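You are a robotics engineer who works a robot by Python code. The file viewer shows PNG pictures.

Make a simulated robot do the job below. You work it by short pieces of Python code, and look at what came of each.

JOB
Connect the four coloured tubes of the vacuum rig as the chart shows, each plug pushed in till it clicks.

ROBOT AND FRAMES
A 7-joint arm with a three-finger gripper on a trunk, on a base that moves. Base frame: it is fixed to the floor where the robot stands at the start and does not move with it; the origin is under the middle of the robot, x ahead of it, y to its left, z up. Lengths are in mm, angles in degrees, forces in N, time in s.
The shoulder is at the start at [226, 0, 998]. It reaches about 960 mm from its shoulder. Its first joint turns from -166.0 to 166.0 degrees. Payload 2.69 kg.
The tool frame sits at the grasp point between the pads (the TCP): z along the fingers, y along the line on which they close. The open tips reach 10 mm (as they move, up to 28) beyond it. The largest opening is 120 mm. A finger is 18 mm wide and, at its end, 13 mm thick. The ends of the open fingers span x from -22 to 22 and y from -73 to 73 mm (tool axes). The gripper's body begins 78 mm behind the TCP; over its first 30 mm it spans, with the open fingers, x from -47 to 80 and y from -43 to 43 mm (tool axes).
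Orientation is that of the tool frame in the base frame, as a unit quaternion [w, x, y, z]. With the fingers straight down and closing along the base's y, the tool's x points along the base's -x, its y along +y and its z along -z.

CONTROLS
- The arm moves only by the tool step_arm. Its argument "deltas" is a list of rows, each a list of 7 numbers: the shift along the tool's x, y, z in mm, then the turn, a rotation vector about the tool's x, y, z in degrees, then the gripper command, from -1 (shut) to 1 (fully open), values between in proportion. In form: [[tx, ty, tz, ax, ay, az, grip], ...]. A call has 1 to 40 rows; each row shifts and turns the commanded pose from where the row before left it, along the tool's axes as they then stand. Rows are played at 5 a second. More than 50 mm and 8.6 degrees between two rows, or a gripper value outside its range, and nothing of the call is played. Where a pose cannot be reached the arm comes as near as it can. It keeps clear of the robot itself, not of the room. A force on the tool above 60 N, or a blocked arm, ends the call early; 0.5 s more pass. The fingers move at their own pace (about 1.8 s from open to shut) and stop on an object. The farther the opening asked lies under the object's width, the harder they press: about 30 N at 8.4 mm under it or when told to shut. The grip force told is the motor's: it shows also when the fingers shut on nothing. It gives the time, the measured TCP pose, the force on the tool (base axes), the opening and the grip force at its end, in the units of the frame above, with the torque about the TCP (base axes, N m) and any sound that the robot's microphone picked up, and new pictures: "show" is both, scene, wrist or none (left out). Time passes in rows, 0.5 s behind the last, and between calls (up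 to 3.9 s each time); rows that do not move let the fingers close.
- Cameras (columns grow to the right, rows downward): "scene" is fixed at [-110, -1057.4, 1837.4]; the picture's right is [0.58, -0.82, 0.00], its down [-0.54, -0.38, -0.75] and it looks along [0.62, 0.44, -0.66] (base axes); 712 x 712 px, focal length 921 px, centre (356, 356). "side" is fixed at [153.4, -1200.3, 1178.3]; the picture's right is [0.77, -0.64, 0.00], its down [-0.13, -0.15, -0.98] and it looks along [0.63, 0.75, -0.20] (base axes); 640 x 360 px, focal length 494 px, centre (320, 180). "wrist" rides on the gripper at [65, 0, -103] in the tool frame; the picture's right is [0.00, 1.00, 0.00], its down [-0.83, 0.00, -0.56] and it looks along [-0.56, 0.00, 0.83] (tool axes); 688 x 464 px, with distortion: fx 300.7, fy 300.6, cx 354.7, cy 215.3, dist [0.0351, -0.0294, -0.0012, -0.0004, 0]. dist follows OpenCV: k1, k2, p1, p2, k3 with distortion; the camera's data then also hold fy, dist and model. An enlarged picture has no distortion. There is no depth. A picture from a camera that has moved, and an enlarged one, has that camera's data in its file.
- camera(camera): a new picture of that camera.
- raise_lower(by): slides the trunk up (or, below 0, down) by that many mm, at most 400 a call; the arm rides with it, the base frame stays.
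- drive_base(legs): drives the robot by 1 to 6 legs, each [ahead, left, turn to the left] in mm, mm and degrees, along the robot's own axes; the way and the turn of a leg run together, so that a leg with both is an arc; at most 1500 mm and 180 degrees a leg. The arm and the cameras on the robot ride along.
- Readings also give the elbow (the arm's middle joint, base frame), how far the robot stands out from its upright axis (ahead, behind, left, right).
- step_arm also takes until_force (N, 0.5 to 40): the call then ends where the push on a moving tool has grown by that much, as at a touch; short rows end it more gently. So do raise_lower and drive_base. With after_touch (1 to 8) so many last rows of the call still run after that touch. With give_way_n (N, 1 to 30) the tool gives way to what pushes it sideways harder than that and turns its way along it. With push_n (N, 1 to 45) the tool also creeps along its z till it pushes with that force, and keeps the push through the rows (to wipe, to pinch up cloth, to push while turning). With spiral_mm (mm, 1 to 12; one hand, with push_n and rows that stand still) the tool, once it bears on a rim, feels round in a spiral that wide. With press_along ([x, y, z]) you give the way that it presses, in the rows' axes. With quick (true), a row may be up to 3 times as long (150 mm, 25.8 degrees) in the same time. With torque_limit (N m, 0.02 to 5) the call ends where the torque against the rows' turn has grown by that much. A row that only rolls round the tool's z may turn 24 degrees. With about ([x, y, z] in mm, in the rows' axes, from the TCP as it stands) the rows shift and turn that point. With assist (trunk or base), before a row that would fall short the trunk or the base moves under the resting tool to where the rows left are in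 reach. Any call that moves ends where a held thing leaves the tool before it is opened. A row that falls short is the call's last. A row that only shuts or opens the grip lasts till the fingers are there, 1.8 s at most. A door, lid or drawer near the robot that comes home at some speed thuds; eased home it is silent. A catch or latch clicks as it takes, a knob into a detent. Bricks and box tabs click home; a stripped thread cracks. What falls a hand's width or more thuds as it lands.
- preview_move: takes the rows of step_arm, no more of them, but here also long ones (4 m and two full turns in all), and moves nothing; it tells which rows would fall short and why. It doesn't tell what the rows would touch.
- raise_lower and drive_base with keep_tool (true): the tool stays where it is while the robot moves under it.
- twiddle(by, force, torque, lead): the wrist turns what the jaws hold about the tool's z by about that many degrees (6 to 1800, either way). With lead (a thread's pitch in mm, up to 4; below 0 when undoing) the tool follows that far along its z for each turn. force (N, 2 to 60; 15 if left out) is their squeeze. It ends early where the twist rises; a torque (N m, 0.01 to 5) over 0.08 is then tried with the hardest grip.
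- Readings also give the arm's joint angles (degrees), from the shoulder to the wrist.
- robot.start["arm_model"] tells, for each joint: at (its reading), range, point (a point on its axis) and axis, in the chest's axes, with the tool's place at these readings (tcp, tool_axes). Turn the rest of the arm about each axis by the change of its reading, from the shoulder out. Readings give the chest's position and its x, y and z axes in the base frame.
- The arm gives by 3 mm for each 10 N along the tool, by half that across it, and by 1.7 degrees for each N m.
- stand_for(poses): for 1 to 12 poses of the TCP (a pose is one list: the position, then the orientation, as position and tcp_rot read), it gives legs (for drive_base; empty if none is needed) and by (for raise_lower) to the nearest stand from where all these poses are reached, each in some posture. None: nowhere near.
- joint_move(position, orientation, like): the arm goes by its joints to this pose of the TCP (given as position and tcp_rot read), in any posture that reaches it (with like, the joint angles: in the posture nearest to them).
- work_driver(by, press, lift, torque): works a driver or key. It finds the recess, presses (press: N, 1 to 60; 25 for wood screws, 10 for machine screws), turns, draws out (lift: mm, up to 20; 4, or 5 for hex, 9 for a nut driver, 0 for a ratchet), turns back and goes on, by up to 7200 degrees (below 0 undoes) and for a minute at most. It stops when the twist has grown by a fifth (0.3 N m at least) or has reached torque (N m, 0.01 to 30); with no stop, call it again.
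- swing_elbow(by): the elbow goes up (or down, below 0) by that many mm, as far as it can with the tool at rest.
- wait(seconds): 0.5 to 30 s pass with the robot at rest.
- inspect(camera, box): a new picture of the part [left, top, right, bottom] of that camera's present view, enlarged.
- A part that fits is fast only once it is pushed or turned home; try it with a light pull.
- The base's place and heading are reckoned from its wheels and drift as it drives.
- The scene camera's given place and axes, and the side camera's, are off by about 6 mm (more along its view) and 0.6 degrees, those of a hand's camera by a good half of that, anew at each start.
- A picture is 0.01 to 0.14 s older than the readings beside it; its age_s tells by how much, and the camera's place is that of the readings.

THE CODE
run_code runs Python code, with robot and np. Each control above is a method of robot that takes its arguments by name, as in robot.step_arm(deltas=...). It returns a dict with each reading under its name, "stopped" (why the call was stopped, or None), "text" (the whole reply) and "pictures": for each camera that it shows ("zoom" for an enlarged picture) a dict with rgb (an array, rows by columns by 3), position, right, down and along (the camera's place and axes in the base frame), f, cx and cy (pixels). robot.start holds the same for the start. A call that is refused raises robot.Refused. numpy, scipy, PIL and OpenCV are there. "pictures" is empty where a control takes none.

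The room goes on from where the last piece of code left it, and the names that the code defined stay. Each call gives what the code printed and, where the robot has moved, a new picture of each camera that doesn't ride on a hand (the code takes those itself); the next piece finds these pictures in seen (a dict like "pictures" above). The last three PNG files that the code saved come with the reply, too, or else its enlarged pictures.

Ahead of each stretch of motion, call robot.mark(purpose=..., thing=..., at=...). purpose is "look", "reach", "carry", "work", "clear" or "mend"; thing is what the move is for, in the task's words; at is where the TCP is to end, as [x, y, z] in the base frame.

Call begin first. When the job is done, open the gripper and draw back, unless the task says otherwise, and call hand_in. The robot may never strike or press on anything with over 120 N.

Request:
begin()

```text
The code runs in /workdir/runs/start0.
clock: 0.0
position: [475.9, -144.4, 1000.4]
tcp_rot: [0.0, 0.0, 1.0, 0.001]
ft_force: [0.5, 0.6, 0.5]
moment: [0.01, -0.03, -0.01]
opening: 120.1
grip_force: 0.0
joint angles: [-38.8, 105.0, 53.1, 128.9, 53.8, 106.8, 79.3]
elbow: [508.8, 194.9, 1115.3]
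trunk travel left (down, up): [-575.0, 38.0]
robot x, y, heading: [-0.1, -1.2, -0.2]
stands out: [581.0, 306.0, 306.0, 306.0]
chest position: [125.4, -0.0, 997.3]
chest axes: [[1.0, 0.0, 0.0], [0.0, 1.0, 0.0], [0.0, 0.0, 1.0]]
at 0 s; pictures: scene, side
```

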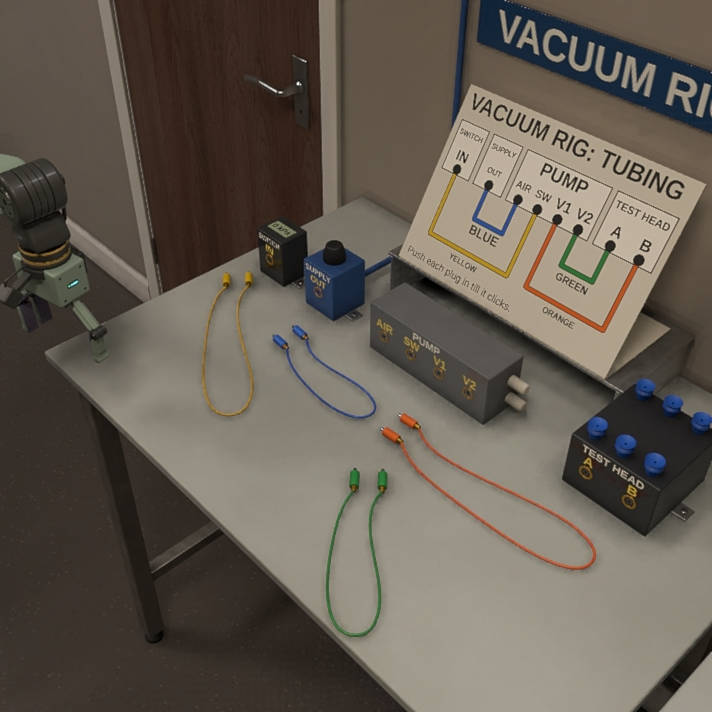

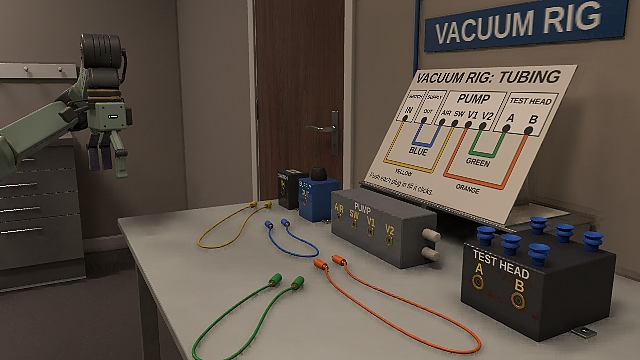

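```python
from PIL import Image
import cv2, json
print({k:v for k,v in robot.start.items() if k not in('pictures',)})
for k,p in robot.start['pictures'].items():
    print(k,{a:b for a,b in p.items() if a!='rgb'})
def save(p,name): Image.fromarray(p['rgb']).save(name)
r=robot.inspect(camera='scene',box=[390,80,712,402]); save(r['pictures']['zoom'],'chart.png')
print({a:b for a,b in r['pictures']['zoom'].items() if a!='rgb'}, r['pictures']['zoom']['rgb'].shape)
r=robot.camera(camera='wrist'); save(r['pictures']['wrist'],'w.png')
print({a:b for a,b in r['pictures']['wrist'].items() if a!='rgb'})
r=robot.inspect(camera='scene',box=[190,200,430,440]); save(r['pictures']['zoom'],'z1.png')
```

```text
{'stopped': None, 'text': 'clock: 0.0\nposition: [475.9, -144.4, 1000.4]\ntcp_rot: [0.0, 0.0, 1.0, 0.001]\nft_force: [0.5, 0.6, 0.5]\nmoment: [0.01, -0.03, -0.01]\nopening: 120.1\ngrip_force: 0.0\njoint angles: [-38.8, 105.0, 53.1, 128.9, 53.8, 106.8, 79.3]\nelbow: [508.8, 194.9, 1115.3]\ntrunk travel left (down, up): [-575.0, 38.0]\nrobot x, y, heading: [-0.1, -1.2, -0.2]\nstands out: [581.0, 306.0, 306.0, 306.0]\nchest position: [125.4, -0.0, 997.3]\nchest axes: [[1.0, 0.0, 0.0], [0.0, 1.0, 0.0], [0.0, 0.0, 1.0]]', 'clock': 0.0, 'position': [475.9, -144.4, 1000.4], 'tcp_rot': [0.0, 0.0, 1.0, 0.001], 'ft_force': [0.5, 0.6, 0.5], 'moment': [0.01, -0.03, -0.01], 'opening': 120.1, 'grip_force': 0.0, 'joint angles': [-38.8, 105.0, 53.1, 128.9, 53.8, 106.8, 79.3], 'elbow': [508.8, 194.9, 1115.3], 'trunk travel left (down, up)': [-575.0, 38.0], 'robot x, y, heading': [-0.1, -1.2, -0.2], 'stands out': [581.0, 306.0, 306.0, 306.0], 'chest position': [125.4, -0.0, 997.3], 'chest axes': [[1.0, 0.0, 0.0], [0.0, 1.0, 0.0], [0.0, 0.0, 1.0]], 'arm_model': {'at': [-38.81, 104.99, 53.11, 128.94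, 53.8, 106.76, 79.35], 'range': [[-164.0, 164.0], [-66.0, 124.0], [-147.0, 147.0], [2.0, 147.0], [-164.0, 164.0], [-115.0, 115.0], [-172.0, 172.0]], 'point': [[100.0, 0.0, 100.0], [100.0, 0.0, 0.0], [181.3, 65.4, 27.9], [384.4, 192.5, 113.6], [393.1, 84.8, 166.7], [349.7, -145.6, 237.4], [349.7, -145.6, 167.4]], 'axis': [[0.0, 0.0, -1.0], [0.6267, -0.7792, 0.0], [0.7527, 0.6054, 0.2586], [0.5374, -0.3381, -0.7726], [-0.1772, -0.9409, 0.2885], [0.9827, -0.1851, 0.0], [0.0, -0.0001, -1.0]], 'slides': [False, False, False, False, False, False, False], 'tcp': [349.7, -145.6, 2.0], 'tool_axes': [[-1.0, 0.0003, 0.0], [0.0003, 1.0, -0.0001], [0.0, -0.0001, -1.0]]}}
scene {'position': array([ -110. , -1057.4,  1837.4]), 'right': array([ 0.5774, -0.8164,  0.    ]), 'down': array([-0.5367, -0.3796, -0.7536]), 'along': array([ 0.6153,  0.4352, -0.6573]), 'f': 920.8, 'cx': 356.0, 'cy': 356.0, 'age_s': 0.055}
wrist {'position': array([ 410.7, -147.1, 1104.2]), 'right': array([-5.6e-03,  1.0e+00, -9.0e-04]), 'down': array([0.8309, 0.0051, 0.5564]), 'along': array([ 0.5564,  0.0024, -0.8309]), 'f': 300.7, 'cx': 354.7, 'cy': 215.3, 'fy': 300.6, 'dist': array([ 0.0351, -0.0294, -0.0012, -0.0004,  0.    ]), 'model': 'radial', 'age_s': 0.031}
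side {'position': array([  153.4, -1200.3,  1178.3]), 'right': array([ 0.7675, -0.6411,  0.    ]), 'down': array([-0.1264, -0.1513, -0.9804]), 'along': array([ 0.6285,  0.7524, -0.1971]), 'f': 494.5, 'cx': 320.0, 'cy': 180.0, 'age_s': 0.043}
{'position': array([ -110. , -1057.4,  1837.4]), 'right': array([ 0.5774, -0.8164,  0.    ]), 'down': array([-0.5367, -0.3796, -0.7536]), 'along': array([ 0.6153,  0.4352, -0.6573]), 'f': 2036.1, 'cx': -75.2, 'cy': 610.3, 'age_s': 0.055} (712, 712, 3)
{'position': array([ 410.7, -147.1, 1104.2]), 'right': array([-5.6e-03,  1.0e+00, -9.0e-04]), 'down': array([0.8309, 0.0051, 0.5564]), 'along': array([ 0.5564,  0.0024, -0.8309]), 'f': 300.7, 'cx': 354.7, 'cy': 215.3, 'fy': 300.6, 'dist': array([ 0.0351, -0.0294, -0.0012, -0.0004,  0.    ]), 'model': 'radial', 'age_s': 0.031}
at 0 s; pictures: chart.png, w.png, z1.png
```

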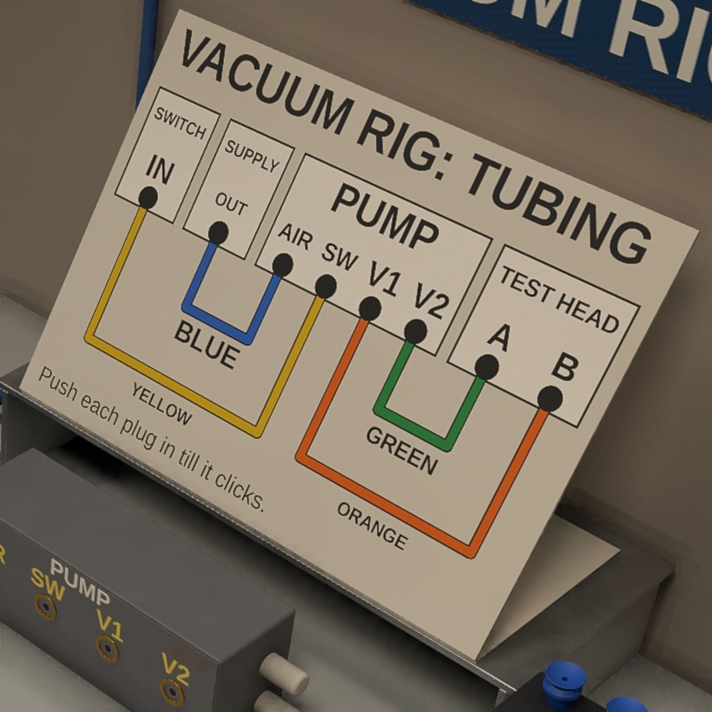

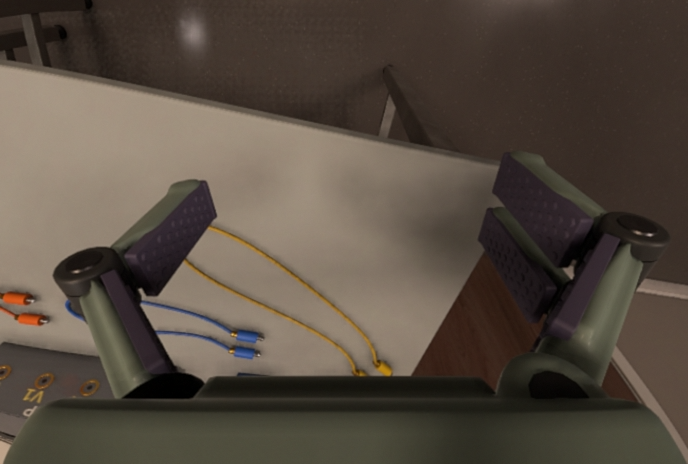

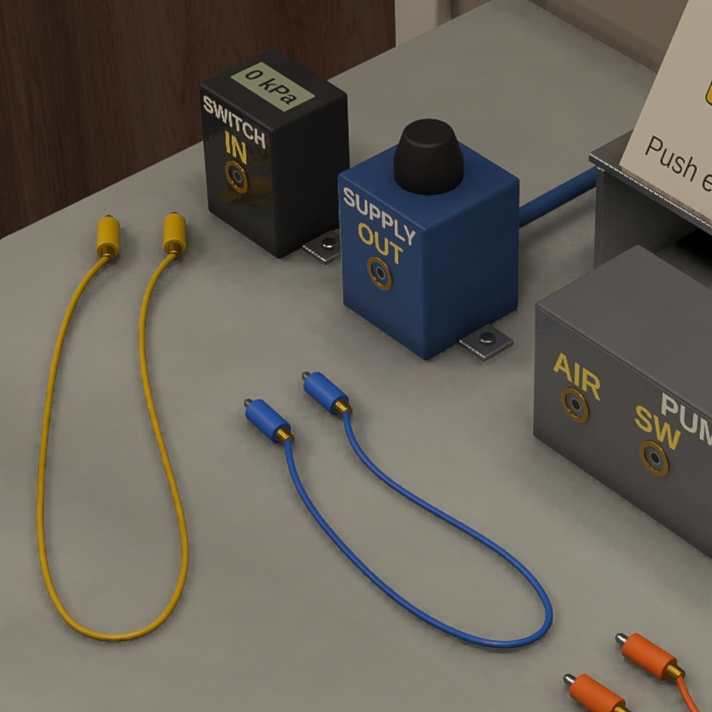

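```python
Z={}
def zoom(name,cam,box,sv=True):
    r=robot.inspect(camera=cam,box=box); p=r['pictures']['zoom']; Z[name]=p
    if sv: save(p,name+'.png')
    print(name,p['rgb'].shape,p['f'],p['cx'],p['cy'])
    return p
zoom('sc_a','scene',[210,210,370,370])
zoom('sc_b','scene',[360,290,520,450])
zoom('sc_c','scene',[552,390,712,550])
```

```text
sc_a (712, 712, 3) 4097.6 649.7 649.7
sc_b (712, 712, 3) 4097.6 -17.8 293.7
sc_c (712, 712, 3) 4097.6 -872.2 -151.3
at 0 s; pictures: sc_a.png, sc_b.png, sc_c.png
```

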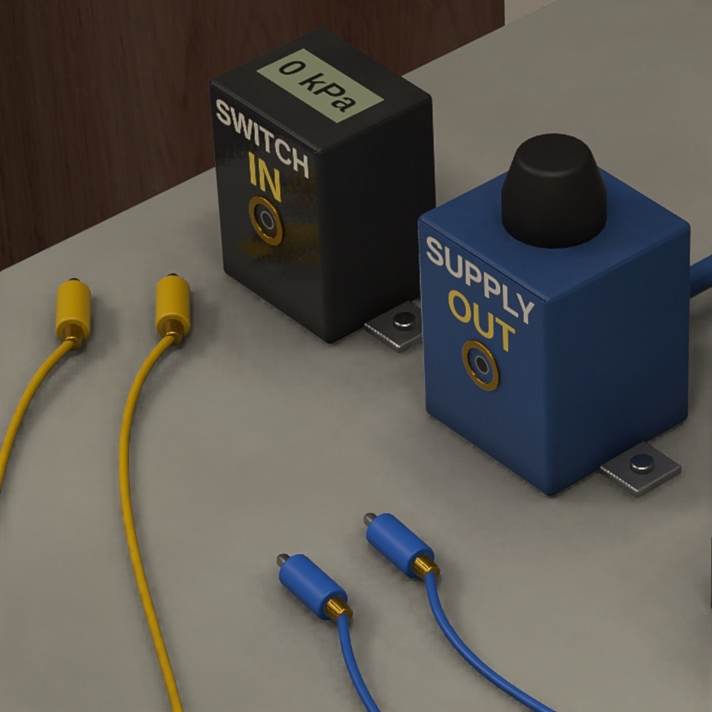

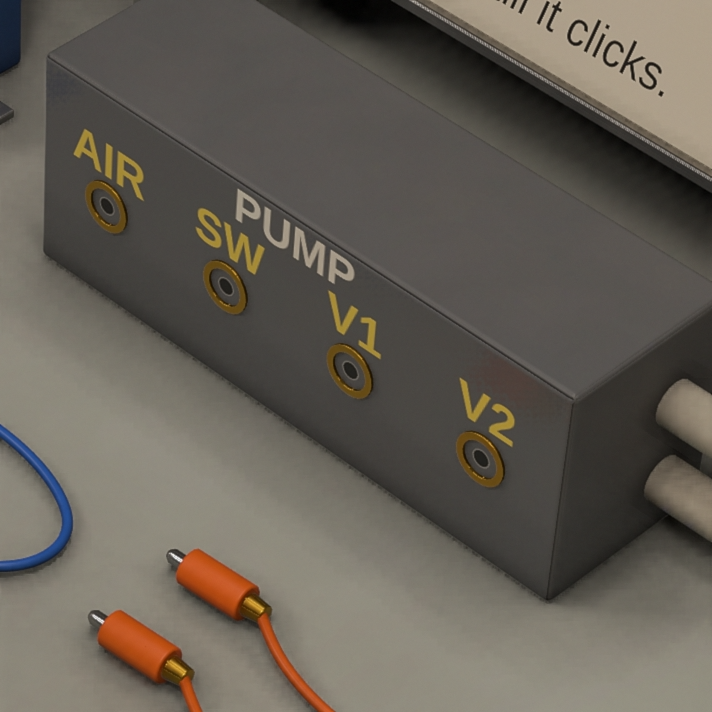

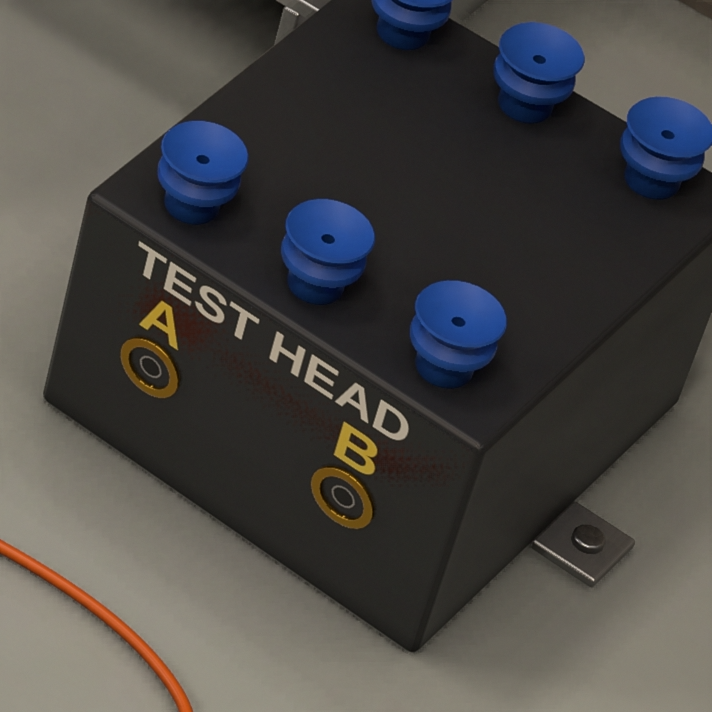

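```python
zoom('si_a','side',[235,160,355,240])
zoom('si_b','side',[305,185,445,275])
zoom('si_c','side',[450,215,630,350])
```

```text
si_a (360, 640, 3) 2225.5 432.5 90.0
si_b (360, 640, 3) 1978.2 100.0 -20.0
si_c (360, 640, 3) 1318.8 -213.3 -93.3
at 0 s; pictures: si_a.png, si_b.png, si_c.png
```

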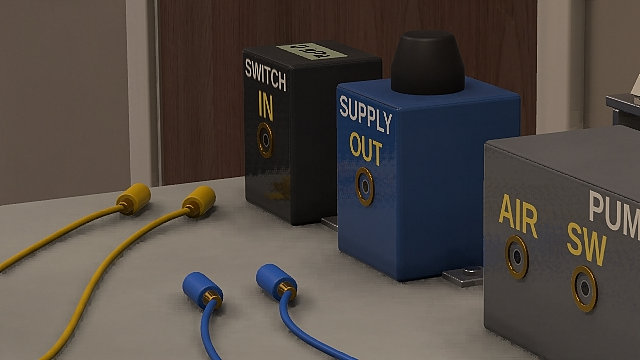

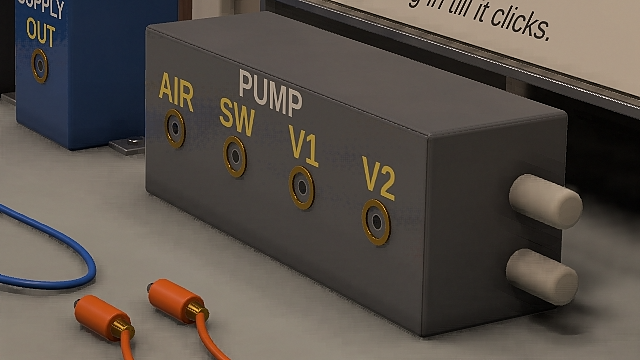

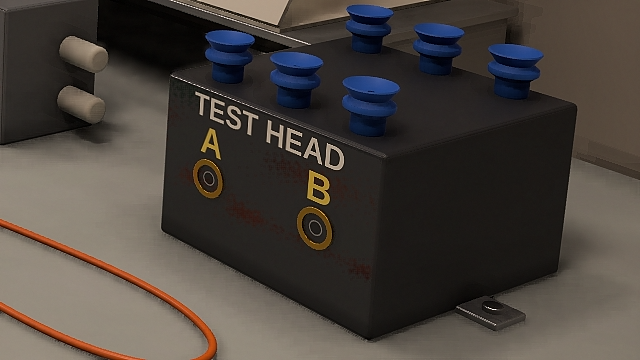

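```python
def ray(p,u,v):
    if 'dist' in p and p.get('dist') is not None and np.any(p['dist']):
        K=np.array([[p['f'],0,p['cx']],[0,p.get('fy',p['f']),p['cy']],[0,0,1]])
        x,y=cv2.undistortPoints(np.array([[[u,v]]],float),K,np.array(p['dist'],float))[0,0]
    else:
        x=(u-p['cx'])/p['f']; y=(v-p['cy'])/p.get('fy',p['f'])
    d=x*np.array(p['right'])+y*np.array(p['down'])+np.array(p['along'])
    return np.array(p['position'],float), d/np.linalg.norm(d)
def tri(*obs):
    A=np.zeros((3,3));b=np.zeros(3);R=[]
    for p,u,v in obs:
        o,d=ray(p,u,v);M=np.eye(3)-np.outer(d,d);A+=M;b+=M@o;R.append((o,M))
    X=np.linalg.solve(A,b)
    return X,[round(float(np.linalg.norm(M@(X-o))),1) for o,M in R]
def onz(p,u,v,z):
    o,d=ray(p,u,v);return o+d*(z-o[2])/d[2]
def proj(p,X):
    X=np.array(X,float)-p['position'];c=np.array([X@p['right'],X@p['down'],X@p['along']])
    if 'dist' in p and p.get('dist') is not None:
        K=np.array([[p['f'],0,p['cx']],[0,p.get('fy',p['f']),p['cy']],[0,0,1]])
        return cv2.projectPoints(c[None],np.zeros(3),np.zeros(3),K,np.array(p['dist'],float))[0][0,0]
    return np.array([p['cx']+p['f']*c[0]/c[2],p['cy']+p['f']*c[1]/c[2]])
np.set_printoptions(precision=1,suppress=True,linewidth=150)
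pts={'IN':(('sc_a',267,220),('si_a',266,139)),
'OUT':(('sc_a',482,365),('si_a',365,187)),
'AIR':(('sc_b',107,206),('si_b',176,129)),
'SW':(('sc_b',226,286),('si_b',236,156)),
'V1':(('sc_b',350,370),('si_b',303,187)),
'V2':(('sc_b',481,458),('si_b',377,221)),
'A':(('sc_c',151,367),('si_c',208,179)),
'B':(('sc_c',343,497),('si_c',315,228)),
'pump_bl':(('sc_b',44,252),('si_b',146,190)),
'pump_br':(('sc_b',549,600),('si_b',422,337)),
'pump_tl':(('sc_b',49,56),('si_b',146,27)),
'pump_tr':(('sc_b',574,401),('si_b',429,136)),
'th_bl':(('sc_c',44,398),('si_c',162,229)),
'th_br':(('sc_c',415,652),('si_c',371,340)),
'th_tl':(('sc_c',91,196),('si_c',171,74)),
'th_tr':(('sc_c',482,449),('si_c',386,156)),
'sup_bl':(('sc_a',426,411),('si_a',338,249)),
'sup_br':(('sc_a',551,495),('si_a',399,282)),
'sw_bl':(('sc_a',224,270),('si_a',245,200)),
'sw_br':(('sc_a',330,342),('si_a',293,226)),
'y1':(('sc_a',73,308),('si_a',134,198)),
'y2':(('sc_a',173,304),('si_a',199,200)),
'b1':(('sc_a',310,585),('si_a',201,289)),
'b2':(('sc_a',398,544),('si_a',275,281)),
'o1':(('sc_b',138,645),('si_b',101,316)),
'o2':(('sc_b',217,583),('si_b',176,301)),
}
T={}
for k,o in pts.items():
    X,e=tri(*[(Z[n],u,v) for n,u,v in o]);T[k]=X;print(k,X,e)
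zoom('sc_g','scene',[320,400,440,520])
zoom('si_g','side',[250,250,370,320])
```

```text
IN [ 898.8 -156.2  892. ] [0.8, 0.8]
OUT [ 873.2 -282.9  891. ] [0.7, 0.7]
AIR [ 841.9 -439.5  890.5] [0.2, 0.2]
SW [ 829.3 -498.7  891.1] [0.5, 0.5]
V1 [ 817.4 -557.4  890.9] [0.9, 0.9]
V2 [ 804.8 -616.7  891.4] [1.0, 1.0]
A [ 762.  -827.7  890.3] [1.7, 1.7]
B [ 747.5 -896.8  890.6] [2.3, 2.3]
pump_bl [ 849.6 -406.8  847.1] [0.0, 0.0]
pump_br [ 800.5 -649.6  846.4] [0.8, 0.8]
pump_tl [ 848.  -408.5  940.6] [0.4, 0.4]
pump_tr [ 798.7 -650.6  940.2] [1.3, 1.3]
th_bl [ 770.8 -794.8  846.4] [2.0, 2.0]
th_br [ 744.3 -930.8  845.5] [2.7, 2.7]
th_tl [ 769.3 -795.8  940.4] [1.8, 1.8]
th_tr [ 741.5 -931.   941. ] [2.5, 2.5]
sup_bl [ 881.8 -247.2  847.3] [0.8, 0.8]
sup_br [ 868.3 -318.1  846.7] [0.9, 0.9]
sw_bl [ 908.  -121.5  847.2] [1.5, 1.5]
sw_br [ 895.7 -187.1  846.3] [1.4, 1.4]
y1 [846.4 -94.2 853.1] [1.6, 1.6]
y2 [ 871.3 -126.1  853.9] [1.3, 1.3]
b1 [ 766.8 -281.8  853.8] [0.7, 0.7]
b2 [ 804.9 -293.6  853.5] [0.6, 0.6]
o1 [ 696.3 -550.8  853.1] [0.2, 0.2]
o2 [ 737.2 -555.9  851.8] [0.3, 0.3]
sc_g (712, 712, 3) 5463.4 213.6 -261.1
si_g (360, 640, 3) 2543.4 371.4 -360.0
at 0 s; pictures: sc_g.png, si_g.png
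```

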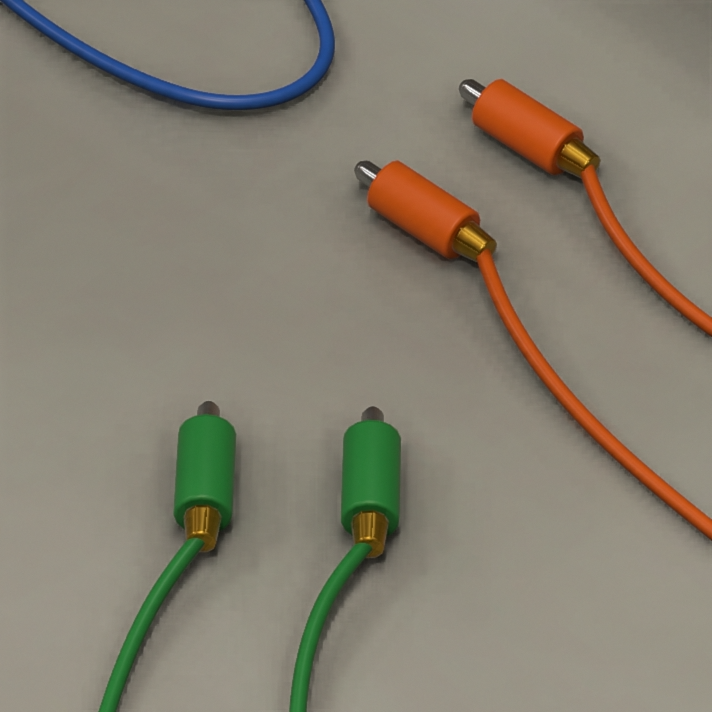

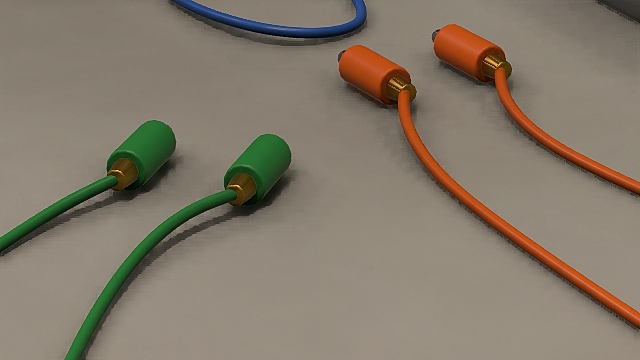

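```python
def topview(p,z,x0,x1,y0,y1,s=1.0,name='top.png',grid=100):
    # image: up = +x, left = +y
    xs=np.arange(x1,x0,-1/s); ys=np.arange(y1,y0,-1/s)
    X,Y=np.meshgrid(xs,ys,indexing='ij')
    P=np.stack([X,Y,np.full_like(X,z)],-1)-p['position']
    c=np.stack([P@p['right'],P@p['down'],P@p['along']],-1)
    x=c[...,0]/c[...,2];y=c[...,1]/c[...,2]
    if 'dist' in p and p.get('dist') is not None:
        k1,k2,p1,p2,k3=p['dist'];r2=x*x+y*y;f=1+k1*r2+k2*r2*r2
        x,y=x*f+2*p1*x*y+p2*(r2+2*x*x),y*f+p1*(r2+2*y*y)+2*p2*x*y
    u=p['cx']+p['f']*x;v=p['cy']+p.get('fy',p['f'])*y
    im=cv2.remap(p['rgb'],u.astype(np.float32),v.astype(np.float32),cv2.INTER_CUBIC)
    if grid:
      for gx in range(int(np.ceil(x0/grid)*grid),int(x1),grid):
        r=int((x1-gx)*s);cv2.line(im,(0,r),(im.shape[1],r),(255,255,255),1);cv2.putText(im,str(gx),(2,r-2),0,0.4,(255,255,0),1)
      for gy in range(int(np.ceil(y0/grid)*grid),int(y1),grid):
        c_=int((y1-gy)*s);cv2.line(im,(c_,0),(c_,im.shape[0]),(255,255,255),1);cv2.putText(im,str(gy),(c_+2,12),0,0.4,(255,255,0),1)
    Image.fromarray(im).save(name);return im
sc=robot.camera(camera='scene')['pictures']['scene']
topview(sc,849,250,1150,-1100,100,1.0)
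zoom('sc_o','scene',[375,405,430,460])
zoom('sc_bl','scene',[262,310,322,370])
```

```text
sc_o (712, 712, 3) 11920.2 -246.0 -634.3
sc_bl (712, 712, 3) 10926.9 1115.5 545.9
at 0 s; pictures: top.png, sc_o.png, sc_bl.png
```

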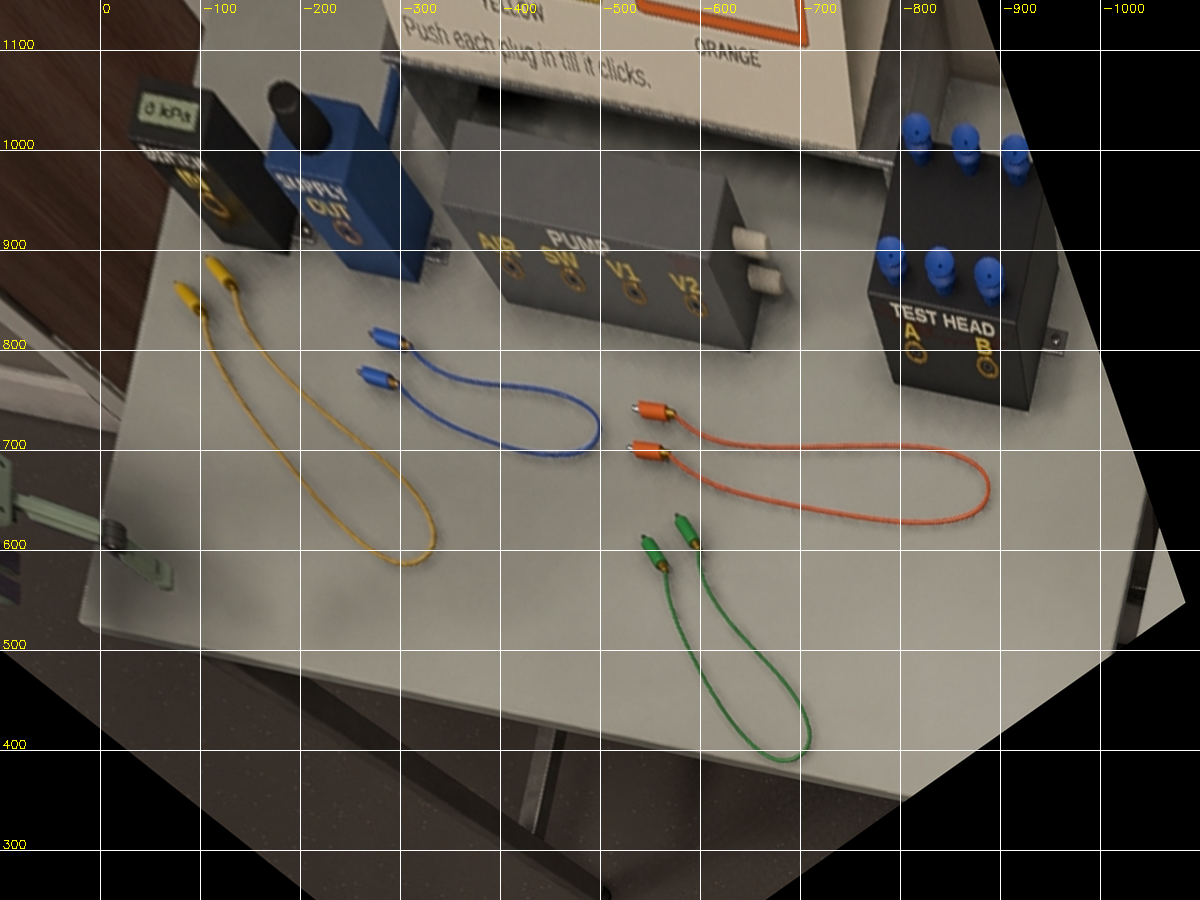

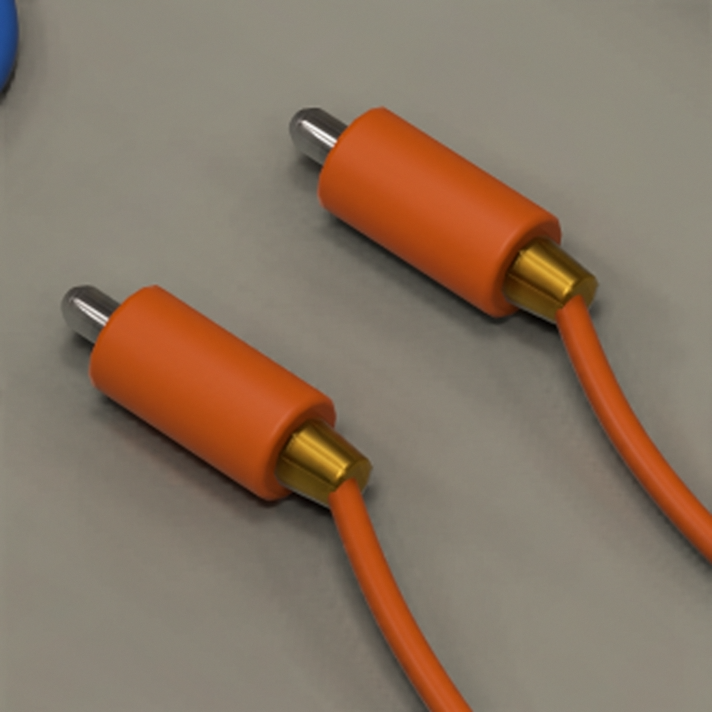

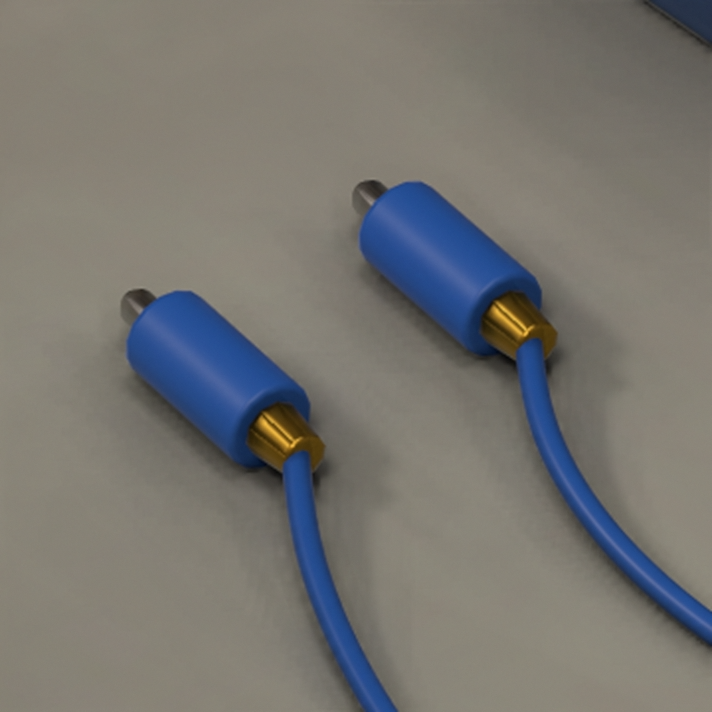

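```python
p=Z['sc_o']
topview(p,853,670,770,-600,-510,9.0,'top_o.png',grid=10)
zoom('si_grip','side',[60,85,160,195])
zoom('sc_grip','scene',[0,240,130,370])
```

```text
si_grip (360, 640, 3) 1618.5 1007.3 310.9
sc_grip (712, 712, 3) 5043.2 1949.8 635.3
at 0 s; pictures: top_o.png, si_grip.png, sc_grip.png
```

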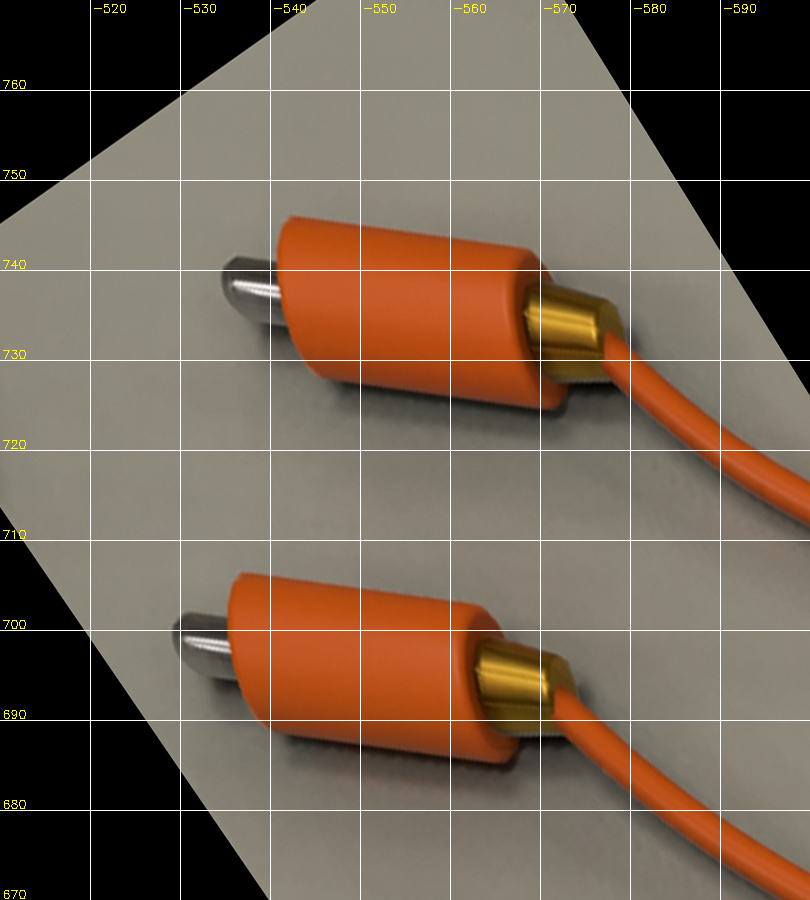

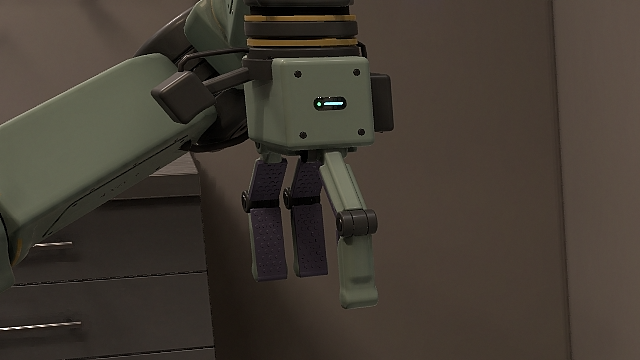

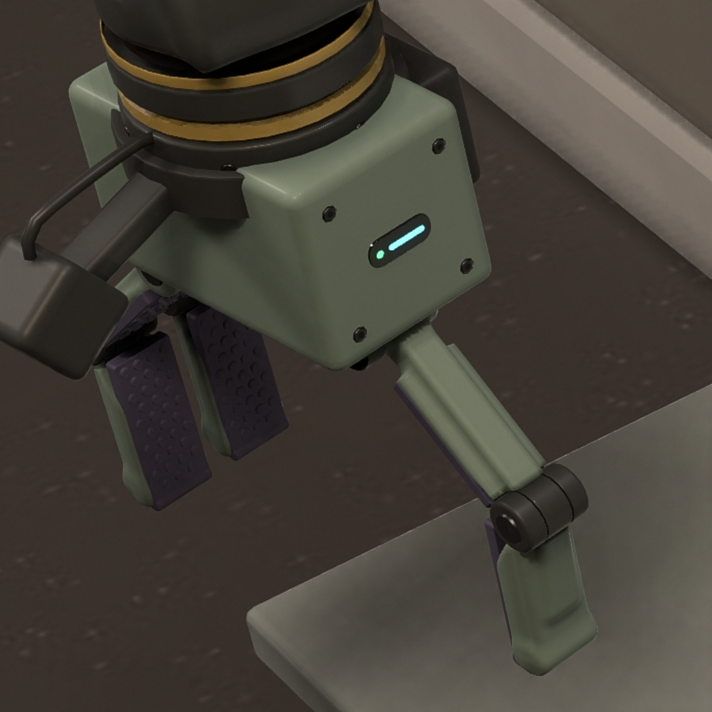

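```python
from scipy.spatial.transform import Rotation as Rot, Slerp
def q2R(q): return Rot.from_quat([q[1],q[2],q[3],q[0]]).as_matrix()
def R2q(R):
    q=Rot.from_matrix(R).as_quat(); return [float(q[3]),float(q[0]),float(q[1]),float(q[2])]
def Rdown(yaw,roll=0,pitch=0):
    # yaw = direction in which the plug points (tool -x); roll about that direction
    a=np.radians(yaw);d=np.array([np.cos(a),np.sin(a),0]);z=np.array([0,0,-1.]);x=-d;y=np.cross(z,x)
    R=np.stack([x,y,z],1)
    return R@Rot.from_euler('x',roll,degrees=True).as_matrix()@Rot.from_euler('y',pitch,degrees=True).as_matrix()
S=np.array([T[k] for k in ['IN','OUT','AIR','SW','V1','V2','A','B']])
c=np.polyfit(S[:,1],S[:,0],1);yawS=-np.degrees(np.arctan(c[0]));print('yaw',yawS)
U=np.array([np.cos(np.radians(yawS)),np.sin(np.radians(yawS)),0]);V=np.array([-U[1],U[0],0])
for k,X in T.items(): print(k,np.array([X@U,X@V,X[2]]))
print('knob',tri((Z['sc_a'],555,155),(Z['si_a'],428,35)))
print('cup',tri((Z['sc_c'],203,155),(Z['si_c'],230,37)))
g1=tri((Z['sc_g'],205,470),(Z['si_g'],143,152));g2=tri((Z['sc_g'],372,476),(Z['si_g'],259,168));print(g1,g2)
T['g1']=g1[0];T['g2']=g2[0]
yaw0={'y':38,'b':74,'o':82,'g':28}
poses=[list(T[k]-U*30+[0,0,22])+R2q(Rdown(yawS)) for k in ['IN','OUT','SW','V2','A','B']]
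poses+=[list(T[k]+[0,0,22])+R2q(Rdown(yaw0[k[0]])) for k in ['y1','y2','b1','o2','g1','g2']]
poses=[[float(a) for a in p] for p in poses]
r=robot.stand_for(poses=poses);print(r['text'])
```

```text
yaw -11.546945356445981
IN [911.8  26.9 892. ]
OUT [ 912.1 -102.4  891. ]
AIR [ 912.8 -262.   890.5]
SW [ 912.3 -322.6  891.1]
V1 [ 912.5 -382.5  890.9]
V2 [ 912.  -443.1  891.4]
A [ 912.2 -658.5  890.3]
B [ 911.9 -729.   890.6]
pump_bl [ 913.8 -228.5  847.1]
pump_br [ 914.3 -476.2  846.4]
pump_tl [ 912.6 -230.5  940.6]
pump_tr [ 912.8 -477.6  940.2]
th_bl [ 914.3 -624.5  846.4]
th_br [ 915.6 -762.9  845.5]
th_tl [ 913.1 -625.7  940.4]
th_tr [ 912.9 -763.7  941. ]
sup_bl [913.4 -65.7 847.3]
sup_br [ 914.4 -137.9  846.7]
sw_bl [913.9  62.7 847.2]
sw_br [915.   -4.  846.3]
y1 [848.1  77.2 853.1]
y2 [878.9  50.9 853.9]
b1 [ 807.7 -122.6  853.8]
b2 [ 847.4 -126.5  853.5]
o1 [ 792.5 -400.2  853.1]
o2 [ 833.5 -397.1  851.8]
knob (array([ 908.9, -292.8,  971.4]), [0.6, 0.6])
cup (array([ 779.3, -823.9,  966.4]), [2.5, 2.5])
(array([ 594.8, -556.3,  852.4]), [0.1, 0.1]) (array([ 616.8, -589.4,  851.7]), [0.0, 0.0])
legs: [[225.0, -450.0, 0.0]]
by: -100.0
at 0 s; pictures: scene, side
```

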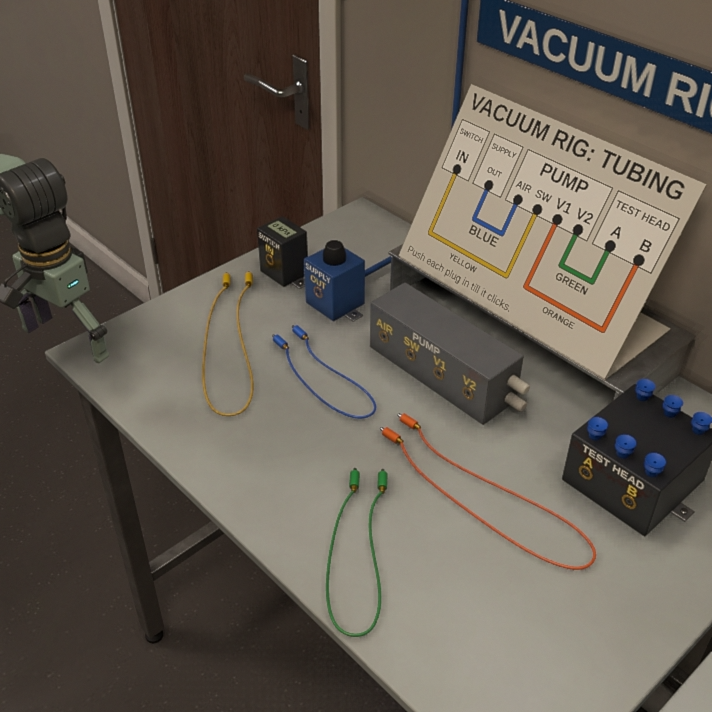

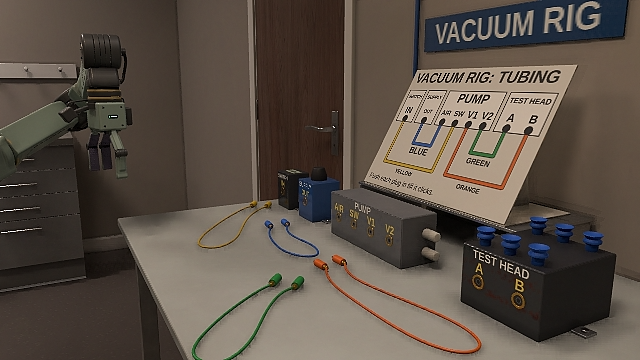

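```python
from scipy.optimize import least_squares
AM=robot.start['arm_model'];q0=np.array(AM['at']);rng=np.array(AM['range'])
PT=np.array(AM['point']);AX=np.array(AM['axis']);AX/=np.linalg.norm(AX,axis=1)[:,None]
def fk(q):
    R=np.eye(3);t=np.zeros(3);js=[]
    for i in range(7):
        js.append(R@PT[i]+t)
        Ri=Rot.from_rotvec(AX[i]*np.radians(q[i]-q0[i])).as_matrix()
        t=R@(PT[i]-Ri@PT[i])+t;R=R@Ri
    return R@np.array(AM['tcp'])+t,R@np.array(AM['tool_axes']).T,js
def ik(P,R,qs,w=0.02):
    def f(q):
        p,Rr,js=fk(q)
        mid=(q-rng.mean(1))/((rng[:,1]-rng[:,0])/2)
        return np.r_[p-P,200*Rot.from_matrix(R.T@Rr).as_rotvec(),w*(q-qs),0.5*mid**6]
    s=least_squares(f,np.clip(qs,rng[:,0]+.1,rng[:,1]-.1),bounds=(rng[:,0],rng[:,1]))
    return s.x,np.linalg.norm(s.fun[:6]),fk(s.x)[2][3]
def chest(bx,by,h,z=997.3):
    Rz=Rot.from_euler('z',h,degrees=True).as_matrix();return np.array([bx,by,0])+Rz@[125.4,0,z],Rz
for (bu,bv,h) in [(150,-350,yawS),(150,-380,yawS)]:
    B=U*bu+V*bv;print('base',B)
    c,Rz=chest(B[0],B[1],h)
    q=q0.copy()
    for k,yw,off in [('b2',74,0),('AIR',yawS,1),('b1',74,0),('OUT',yawS,1),('y2',38,0),('SW',yawS,1),('y1',38,0),('IN',yawS,1),('o2',82,0),('B',yawS,1),('o1',82,0),('V1',yawS,1),('g2',28,0),('A',yawS,1),('g1',28,0),('V2',yawS,1)]:
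        P=T[k]-U*23*off+[0,0,22]
        q,e,el=ik(Rz.T@(P-c),Rz.T@Rdown(yw),q)
        print(k,q,round(e,1),Rz@el+c)
```

```text
base [  76.9 -372.9    0. ]
b2 [-73.9  97.6  80.3  95.9  81.4  98.8  71.1] 0.0 [ 494.  -118.9 1050.7]
AIR [-57.5  99.6  76.9  93.9  79.3 102.2 141.3] 0.0 [ 568.4 -187.9 1065.1]
b1 [-80.7 101.3  82.1 103.4  77.2  94.9  70.4] 0.0 [ 455.7 -101.5 1072.4]
OUT [-67.7 101.3  80.3  81.9  80.  101.  163.8] 0.0 [ 522.6 -145.3 1073.8]
y2 [-70.   99.6  86.5  62.   83.1  97.6 137.7] 0.0 [ 513.5 -134.4 1059.5]
SW [-52.6 104.   80.4  95.5  75.   97.9 134.9] 0.0 [ 583.1 -216.  1089.9]
y1 [-74.8 100.7  88.   64.3  81.2  96.3 140.3] 0.0 [ 488.4 -118.3 1065.3]
IN [-71.   97.7  77.1  71.5  90.  102.3 172. ] 32.3 [ 508.2 -129.2 1053.4]
o2 [-51.  108.1  85.8 109.3  71.5  87.8  27.8] 0.0 [ 583.7 -228.4 1111.8]
B [  4.9 105.   89.2  61.2  77.1  97.8 112.9] 0.0 [ 621.1 -550.4 1091.1]
o1 [-54.8 110.5  84.4 117.3  69.3  85.5  23.8] 0.0 [ 566.6 -213.5 1126.6]
V1 [-46.  104.5  81.   95.4  74.6  97.3 128.4] 0.0 [ 603.8 -250.7 1093. ]
g2 [-51.1 109.4  79.8 128.   68.6  85.8  62.6] 0.0 [ 580.1 -229.9 1122.6]
A [ -7.3 106.2  87.9  73.9  75.   96.3 112.3] 0.0 [ 639.6 -478.9 1098.8]
g1 [-57.  105.3  75.5 134.   69.1  89.4  61.7] 0.0 [ 563.9 -196.1 1100.7]
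V2 [-38.4 104.1  80.8  93.8  75.2  97.9 122.4] 0.0 [ 623.9 -292.2 1090.2]
base [  70.9 -402.3    0. ]
b2 [-75.1  97.5  80.6  92.8  82.   99.   75.6] 0.0 [ 481.4 -143.9 1049.9]
AIR [-60.   99.5  77.   92.5  79.7 102.4 145.3] 0.0 [ 552.2 -205.6 1064.7]
b1 [-82.  100.9  82.4 100.2  77.9  95.4  75. ] 0.0 [ 442.6 -126.9 1070.1]
OUT [-68.4 101.3  80.9  78.2  80.6 101.1 168.4] 0.0 [ 513.2 -171.7 1073.5]
y2 [-68.2  99.4  86.9  54.5  84.1  97.9 143.5] 0.0 [ 516.3 -170.5 1058. ]
SW [-55.5 103.7  80.3  94.9  75.4  98.2 138.4] 0.0 [ 566.5 -230.5 1088.3]
y1 [-72.8 100.3  88.6  56.6  82.1  96.8 146. ] 0.0 [ 492.9 -154.1 1062.8]
IN [-72.3  99.   79.3  70.1  90.   99.5 172. ] 45.6 [ 495.5 -155.2 1060. ]
o2 [-55.1 109.9  86.9 109.8  70.3  86.2  31.9] 0.0 [ 561.  -240.2 1121.4]
B [ -0.5 105.9  89.2  67.2  75.6  96.8 112.4] 0.0 [ 624.6 -548.5 1096.5]
o1 [-59.2 111.   84.5 117.7  68.9  84.9  27.9] 0.0 [ 543.2 -223.6 1129.6]
V1 [-49.5 104.8  81.1  95.6  74.3  97.1 131.7] 0.0 [ 586.7 -262.  1094.5]
g2 [-56.6 109.5  79.3 129.3  68.3  85.6  66.7] 0.0 [ 554.5 -233.4 1123.8]
A [-12.1 106.5  87.3  78.2  74.3  95.9 112.8] 0.0 [ 636.7 -479.4 1101.3]
g1 [-62.7 104.8  74.9 134.9  69.   89.8  66.3] 0.0 [ 535.3 -199.7 1098.2]
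V2 [-42.2 103.9  80.5  94.8  75.2  98.  125.1] 0.0 [ 608.9 -300.2 1089.7]
at 0 s; pictures: none, as the robot has not moved
```

```python
for (bu,bv,h) in [(190,-290,yawS),(190,-250,yawS)]:
    B=U*bu+V*bv;print('base',B)
    c,Rz=chest(B[0],B[1],h)
    q=q0.copy()
    for k,yw,off in [('b2',74,0),('AIR',yawS,1),('b1',74,0),('OUT',yawS,1),('y2',38,0),('SW',yawS,1),('y1',38,0),('IN',yawS,1),('o2',82,0),('B',yawS,1),('o1',82,0),('V1',yawS,1),('g2',28,0),('A',yawS,1),('g1',28,0),('V2',yawS,1)]:
        P=T[k]-U*23*off+[0,0,22]
        q,e,el=ik(Rz.T@(P-c),Rz.T@Rdown(yw),q)
        print(k,q,round(e,1),Rz@el+c)
# elbow family at IN
for bv in (-290,-250):
  B=U*190+V*bv;c,Rz=chest(B[0],B[1],yawS)
  for j3 in (30,50,70,90):
    qs=np.array([-60,110,j3,90,60,90,150.])
    q,e,el=ik(Rz.T@(T['IN']-U*23+[0,0,22]-c),Rz.T@Rdown(yawS),qs,w=0.05);print(bv,j3,q,round(e,1),Rz@el+c)
```

```text
base [ 128.1 -322.2    0. ]
b2 [-75.9  97.5  78.4 109.   79.   98.4  59.8] 0.0 [ 534.1  -61.3 1051.5]
AIR [-56.3  99.1  74.8 104.1  77.2 102.3 129.6] 0.0 [ 624.2 -142.2 1063.6]
b1 [-82.8 101.7  79.6 116.   74.9  94.   59.7] 0.0 [ 494.8  -46.  1076.9]
OUT [-71.1 100.6  77.3  96.7  77.8 101.2 152. ] 0.0 [ 557.4  -81.1 1071.3]
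y2 [-78.5  99.7  84.   82.9  81.1  97.1 125. ] 0.0 [ 520.2  -55.2 1061.4]
SW [-50.3 104.6  78.8 104.1  73.   96.9 123.8] 0.0 [ 640.8 -177.2 1094.9]
y1 [-83.7 101.2  85.5  85.   79.2  95.4 128.2] 0.0 [ 490.7  -42.5 1069.9]
IN [-76.  102.2  81.2  82.   78.9 100.2 172. ] 0.0 [ 531.9  -66.1 1078.9]
o2 [-46.3 117.1  89.5 115.1  65.   79.3  19.9] 0.0 [ 632.3 -213.7 1161.4]
B [ 12.9 107.4  94.1  58.4  73.1  95.7 108.5] 0.0 [ 647.9 -541.7 1102.3]
o1 [-48.9 114.9  84.6 122.4  66.1  81.2  13.7] 0.0 [ 628.8 -197.8 1151.7]
V1 [-42.6 106.   80.3 102.4  72.3  95.7 117.9] 0.0 [ 662.1 -219.6 1102. ]
g2 [-41.6 111.6  79.6 130.5  67.   83.6  50.9] 0.0 [ 653.9 -230.6 1135.7]
A [ -0.3 106.7  88.7  73.6  74.3  95.8 105.7] 0.0 [ 680.  -469.3 1101.5]
g1 [-46.7 107.   74.8 136.9  67.4  87.6  48.4] 0.0 [ 647.8 -198.5 1111.5]
V2 [-33.7 104.4  79.8  99.2  74.1  97.4 112.1] 0.0 [ 683.6 -268.6 1092.8]
base [ 136.1 -283.     0. ]
b2 [-72.6  98.1  78.3 111.5  78.1  97.8  53.9] 0.0 [ 559.4  -34.  1055. ]
AIR [-51.7  99.5  75.  104.2  76.9 101.9 124.8] 0.0 [ 649.3 -126.4 1065.7]
b1 [-79.2 102.4  79.3 118.7  73.9  93.2  53.4] 0.0 [ 521.9  -17.3 1081.3]
OUT [-68.3 100.7  76.8  99.6  77.  101.  146.2] 0.0 [ 578.7  -52.3 1072.1]
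y2 [-78.1  99.9  83.4  88.7  80.2  96.8 118.8] 0.0 [ 529.8  -17.2 1063. ]
SW [-45.1 104.9  79.2 103.2  73.   96.7 119.5] 0.0 [ 664.7 -165.6 1096.1]
y1 [-83.7 101.3  84.5  91.2  78.5  95.2 121.9] 0.0 [ 498.5   -3.5 1071.2]
IN [-75.3 102.5  80.5  87.4  77.8  99.8 165.8] 0.0 [ 542.9  -29.2 1080.6]
o2 [-39.8 116.5  90.2 112.8  65.3  79.9  15.8] 0.0 [ 657.3 -206.5 1158. ]
B [ 21.8 106.3  96.   46.1  74.1  97.  112. ] 0.1 [ 627.1 -548.  1094.6]
o1 [-42.  115.6  86.1 119.9  65.8  80.7   9.7] 0.0 [ 653.9 -194.3 1154.7]
V1 [-37.  106.5  81.3 100.5  72.2  95.3 114.5] 0.0 [ 682.3 -211.9 1104.6]
g2 [-33.9 111.8  81.4 126.9  67.5  83.6  47.1] 0.0 [ 677.5 -233.9 1136. ]
A [  6.9 106.3  90.3  65.6  75.   96.4 106.7] 0.0 [ 673.6 -470.9 1098.3]
g1 [-38.7 108.   76.7 133.6  67.9  86.9  44. ] 0.0 [ 675.1 -203.7 1116.4]
V2 [-27.9 104.8  81.   96.2  74.2  97.1 109.5] 0.0 [ 699.4 -264.2 1094.8]
-290 30 [-74.9  97.2  75.5  82.   84.6 105.3 171.2] 0.0 [ 539.1  -64.4 1051.5]
-290 50 [-75.9 101.7  80.6  82.   79.5 100.8 171.9] 0.0 [ 532.6  -65.7 1075.9]
-290 70 [-76.  102.4  81.4  82.   78.7 100.  172. ] 0.1 [ 531.6  -66.2 1079.8]
-290 90 [-76.  102.6  81.6  82.1  78.6  99.9 172. ] 0.2 [ 531.4  -66.3 1080.8]
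-250 30 [-74.3  97.5  75.4  87.4  82.9 104.8 164.9] 0.0 [ 550.4  -27.6 1053.1]
-250 50 [-75.3 102.1  80.1  87.4  78.2 100.2 165.7] 0.0 [ 543.4  -29.  1078.7]
-250 70 [-75.9 106.8  84.9  87.4  73.4  95.6 166.9] 0.0 [ 537.4  -33.3 1104.1]
-250 90 [-76.2 111.5  89.7  87.4  68.6  91.2 168.4] 0.0 [ 532.5  -40.7 1129.2]
at 0 s; pictures: none, as the robot has not moved
```

```python
zoom('w_fl','wrist',[90,160,290,320])
zoom('w_fr','wrist',[450,135,700-12,345])
W0=robot.camera(camera='wrist');print(W0.keys())
```

```text
w_fl (459, 688, 3) 865.2 814.1 158.4
w_fr (459, 688, 3) 649.9 -123.7 173.3
dict_keys(['stopped', 'text', 'taken', 'pictures'])
at 0 s; pictures: w_fl.png, w_fr.png
```

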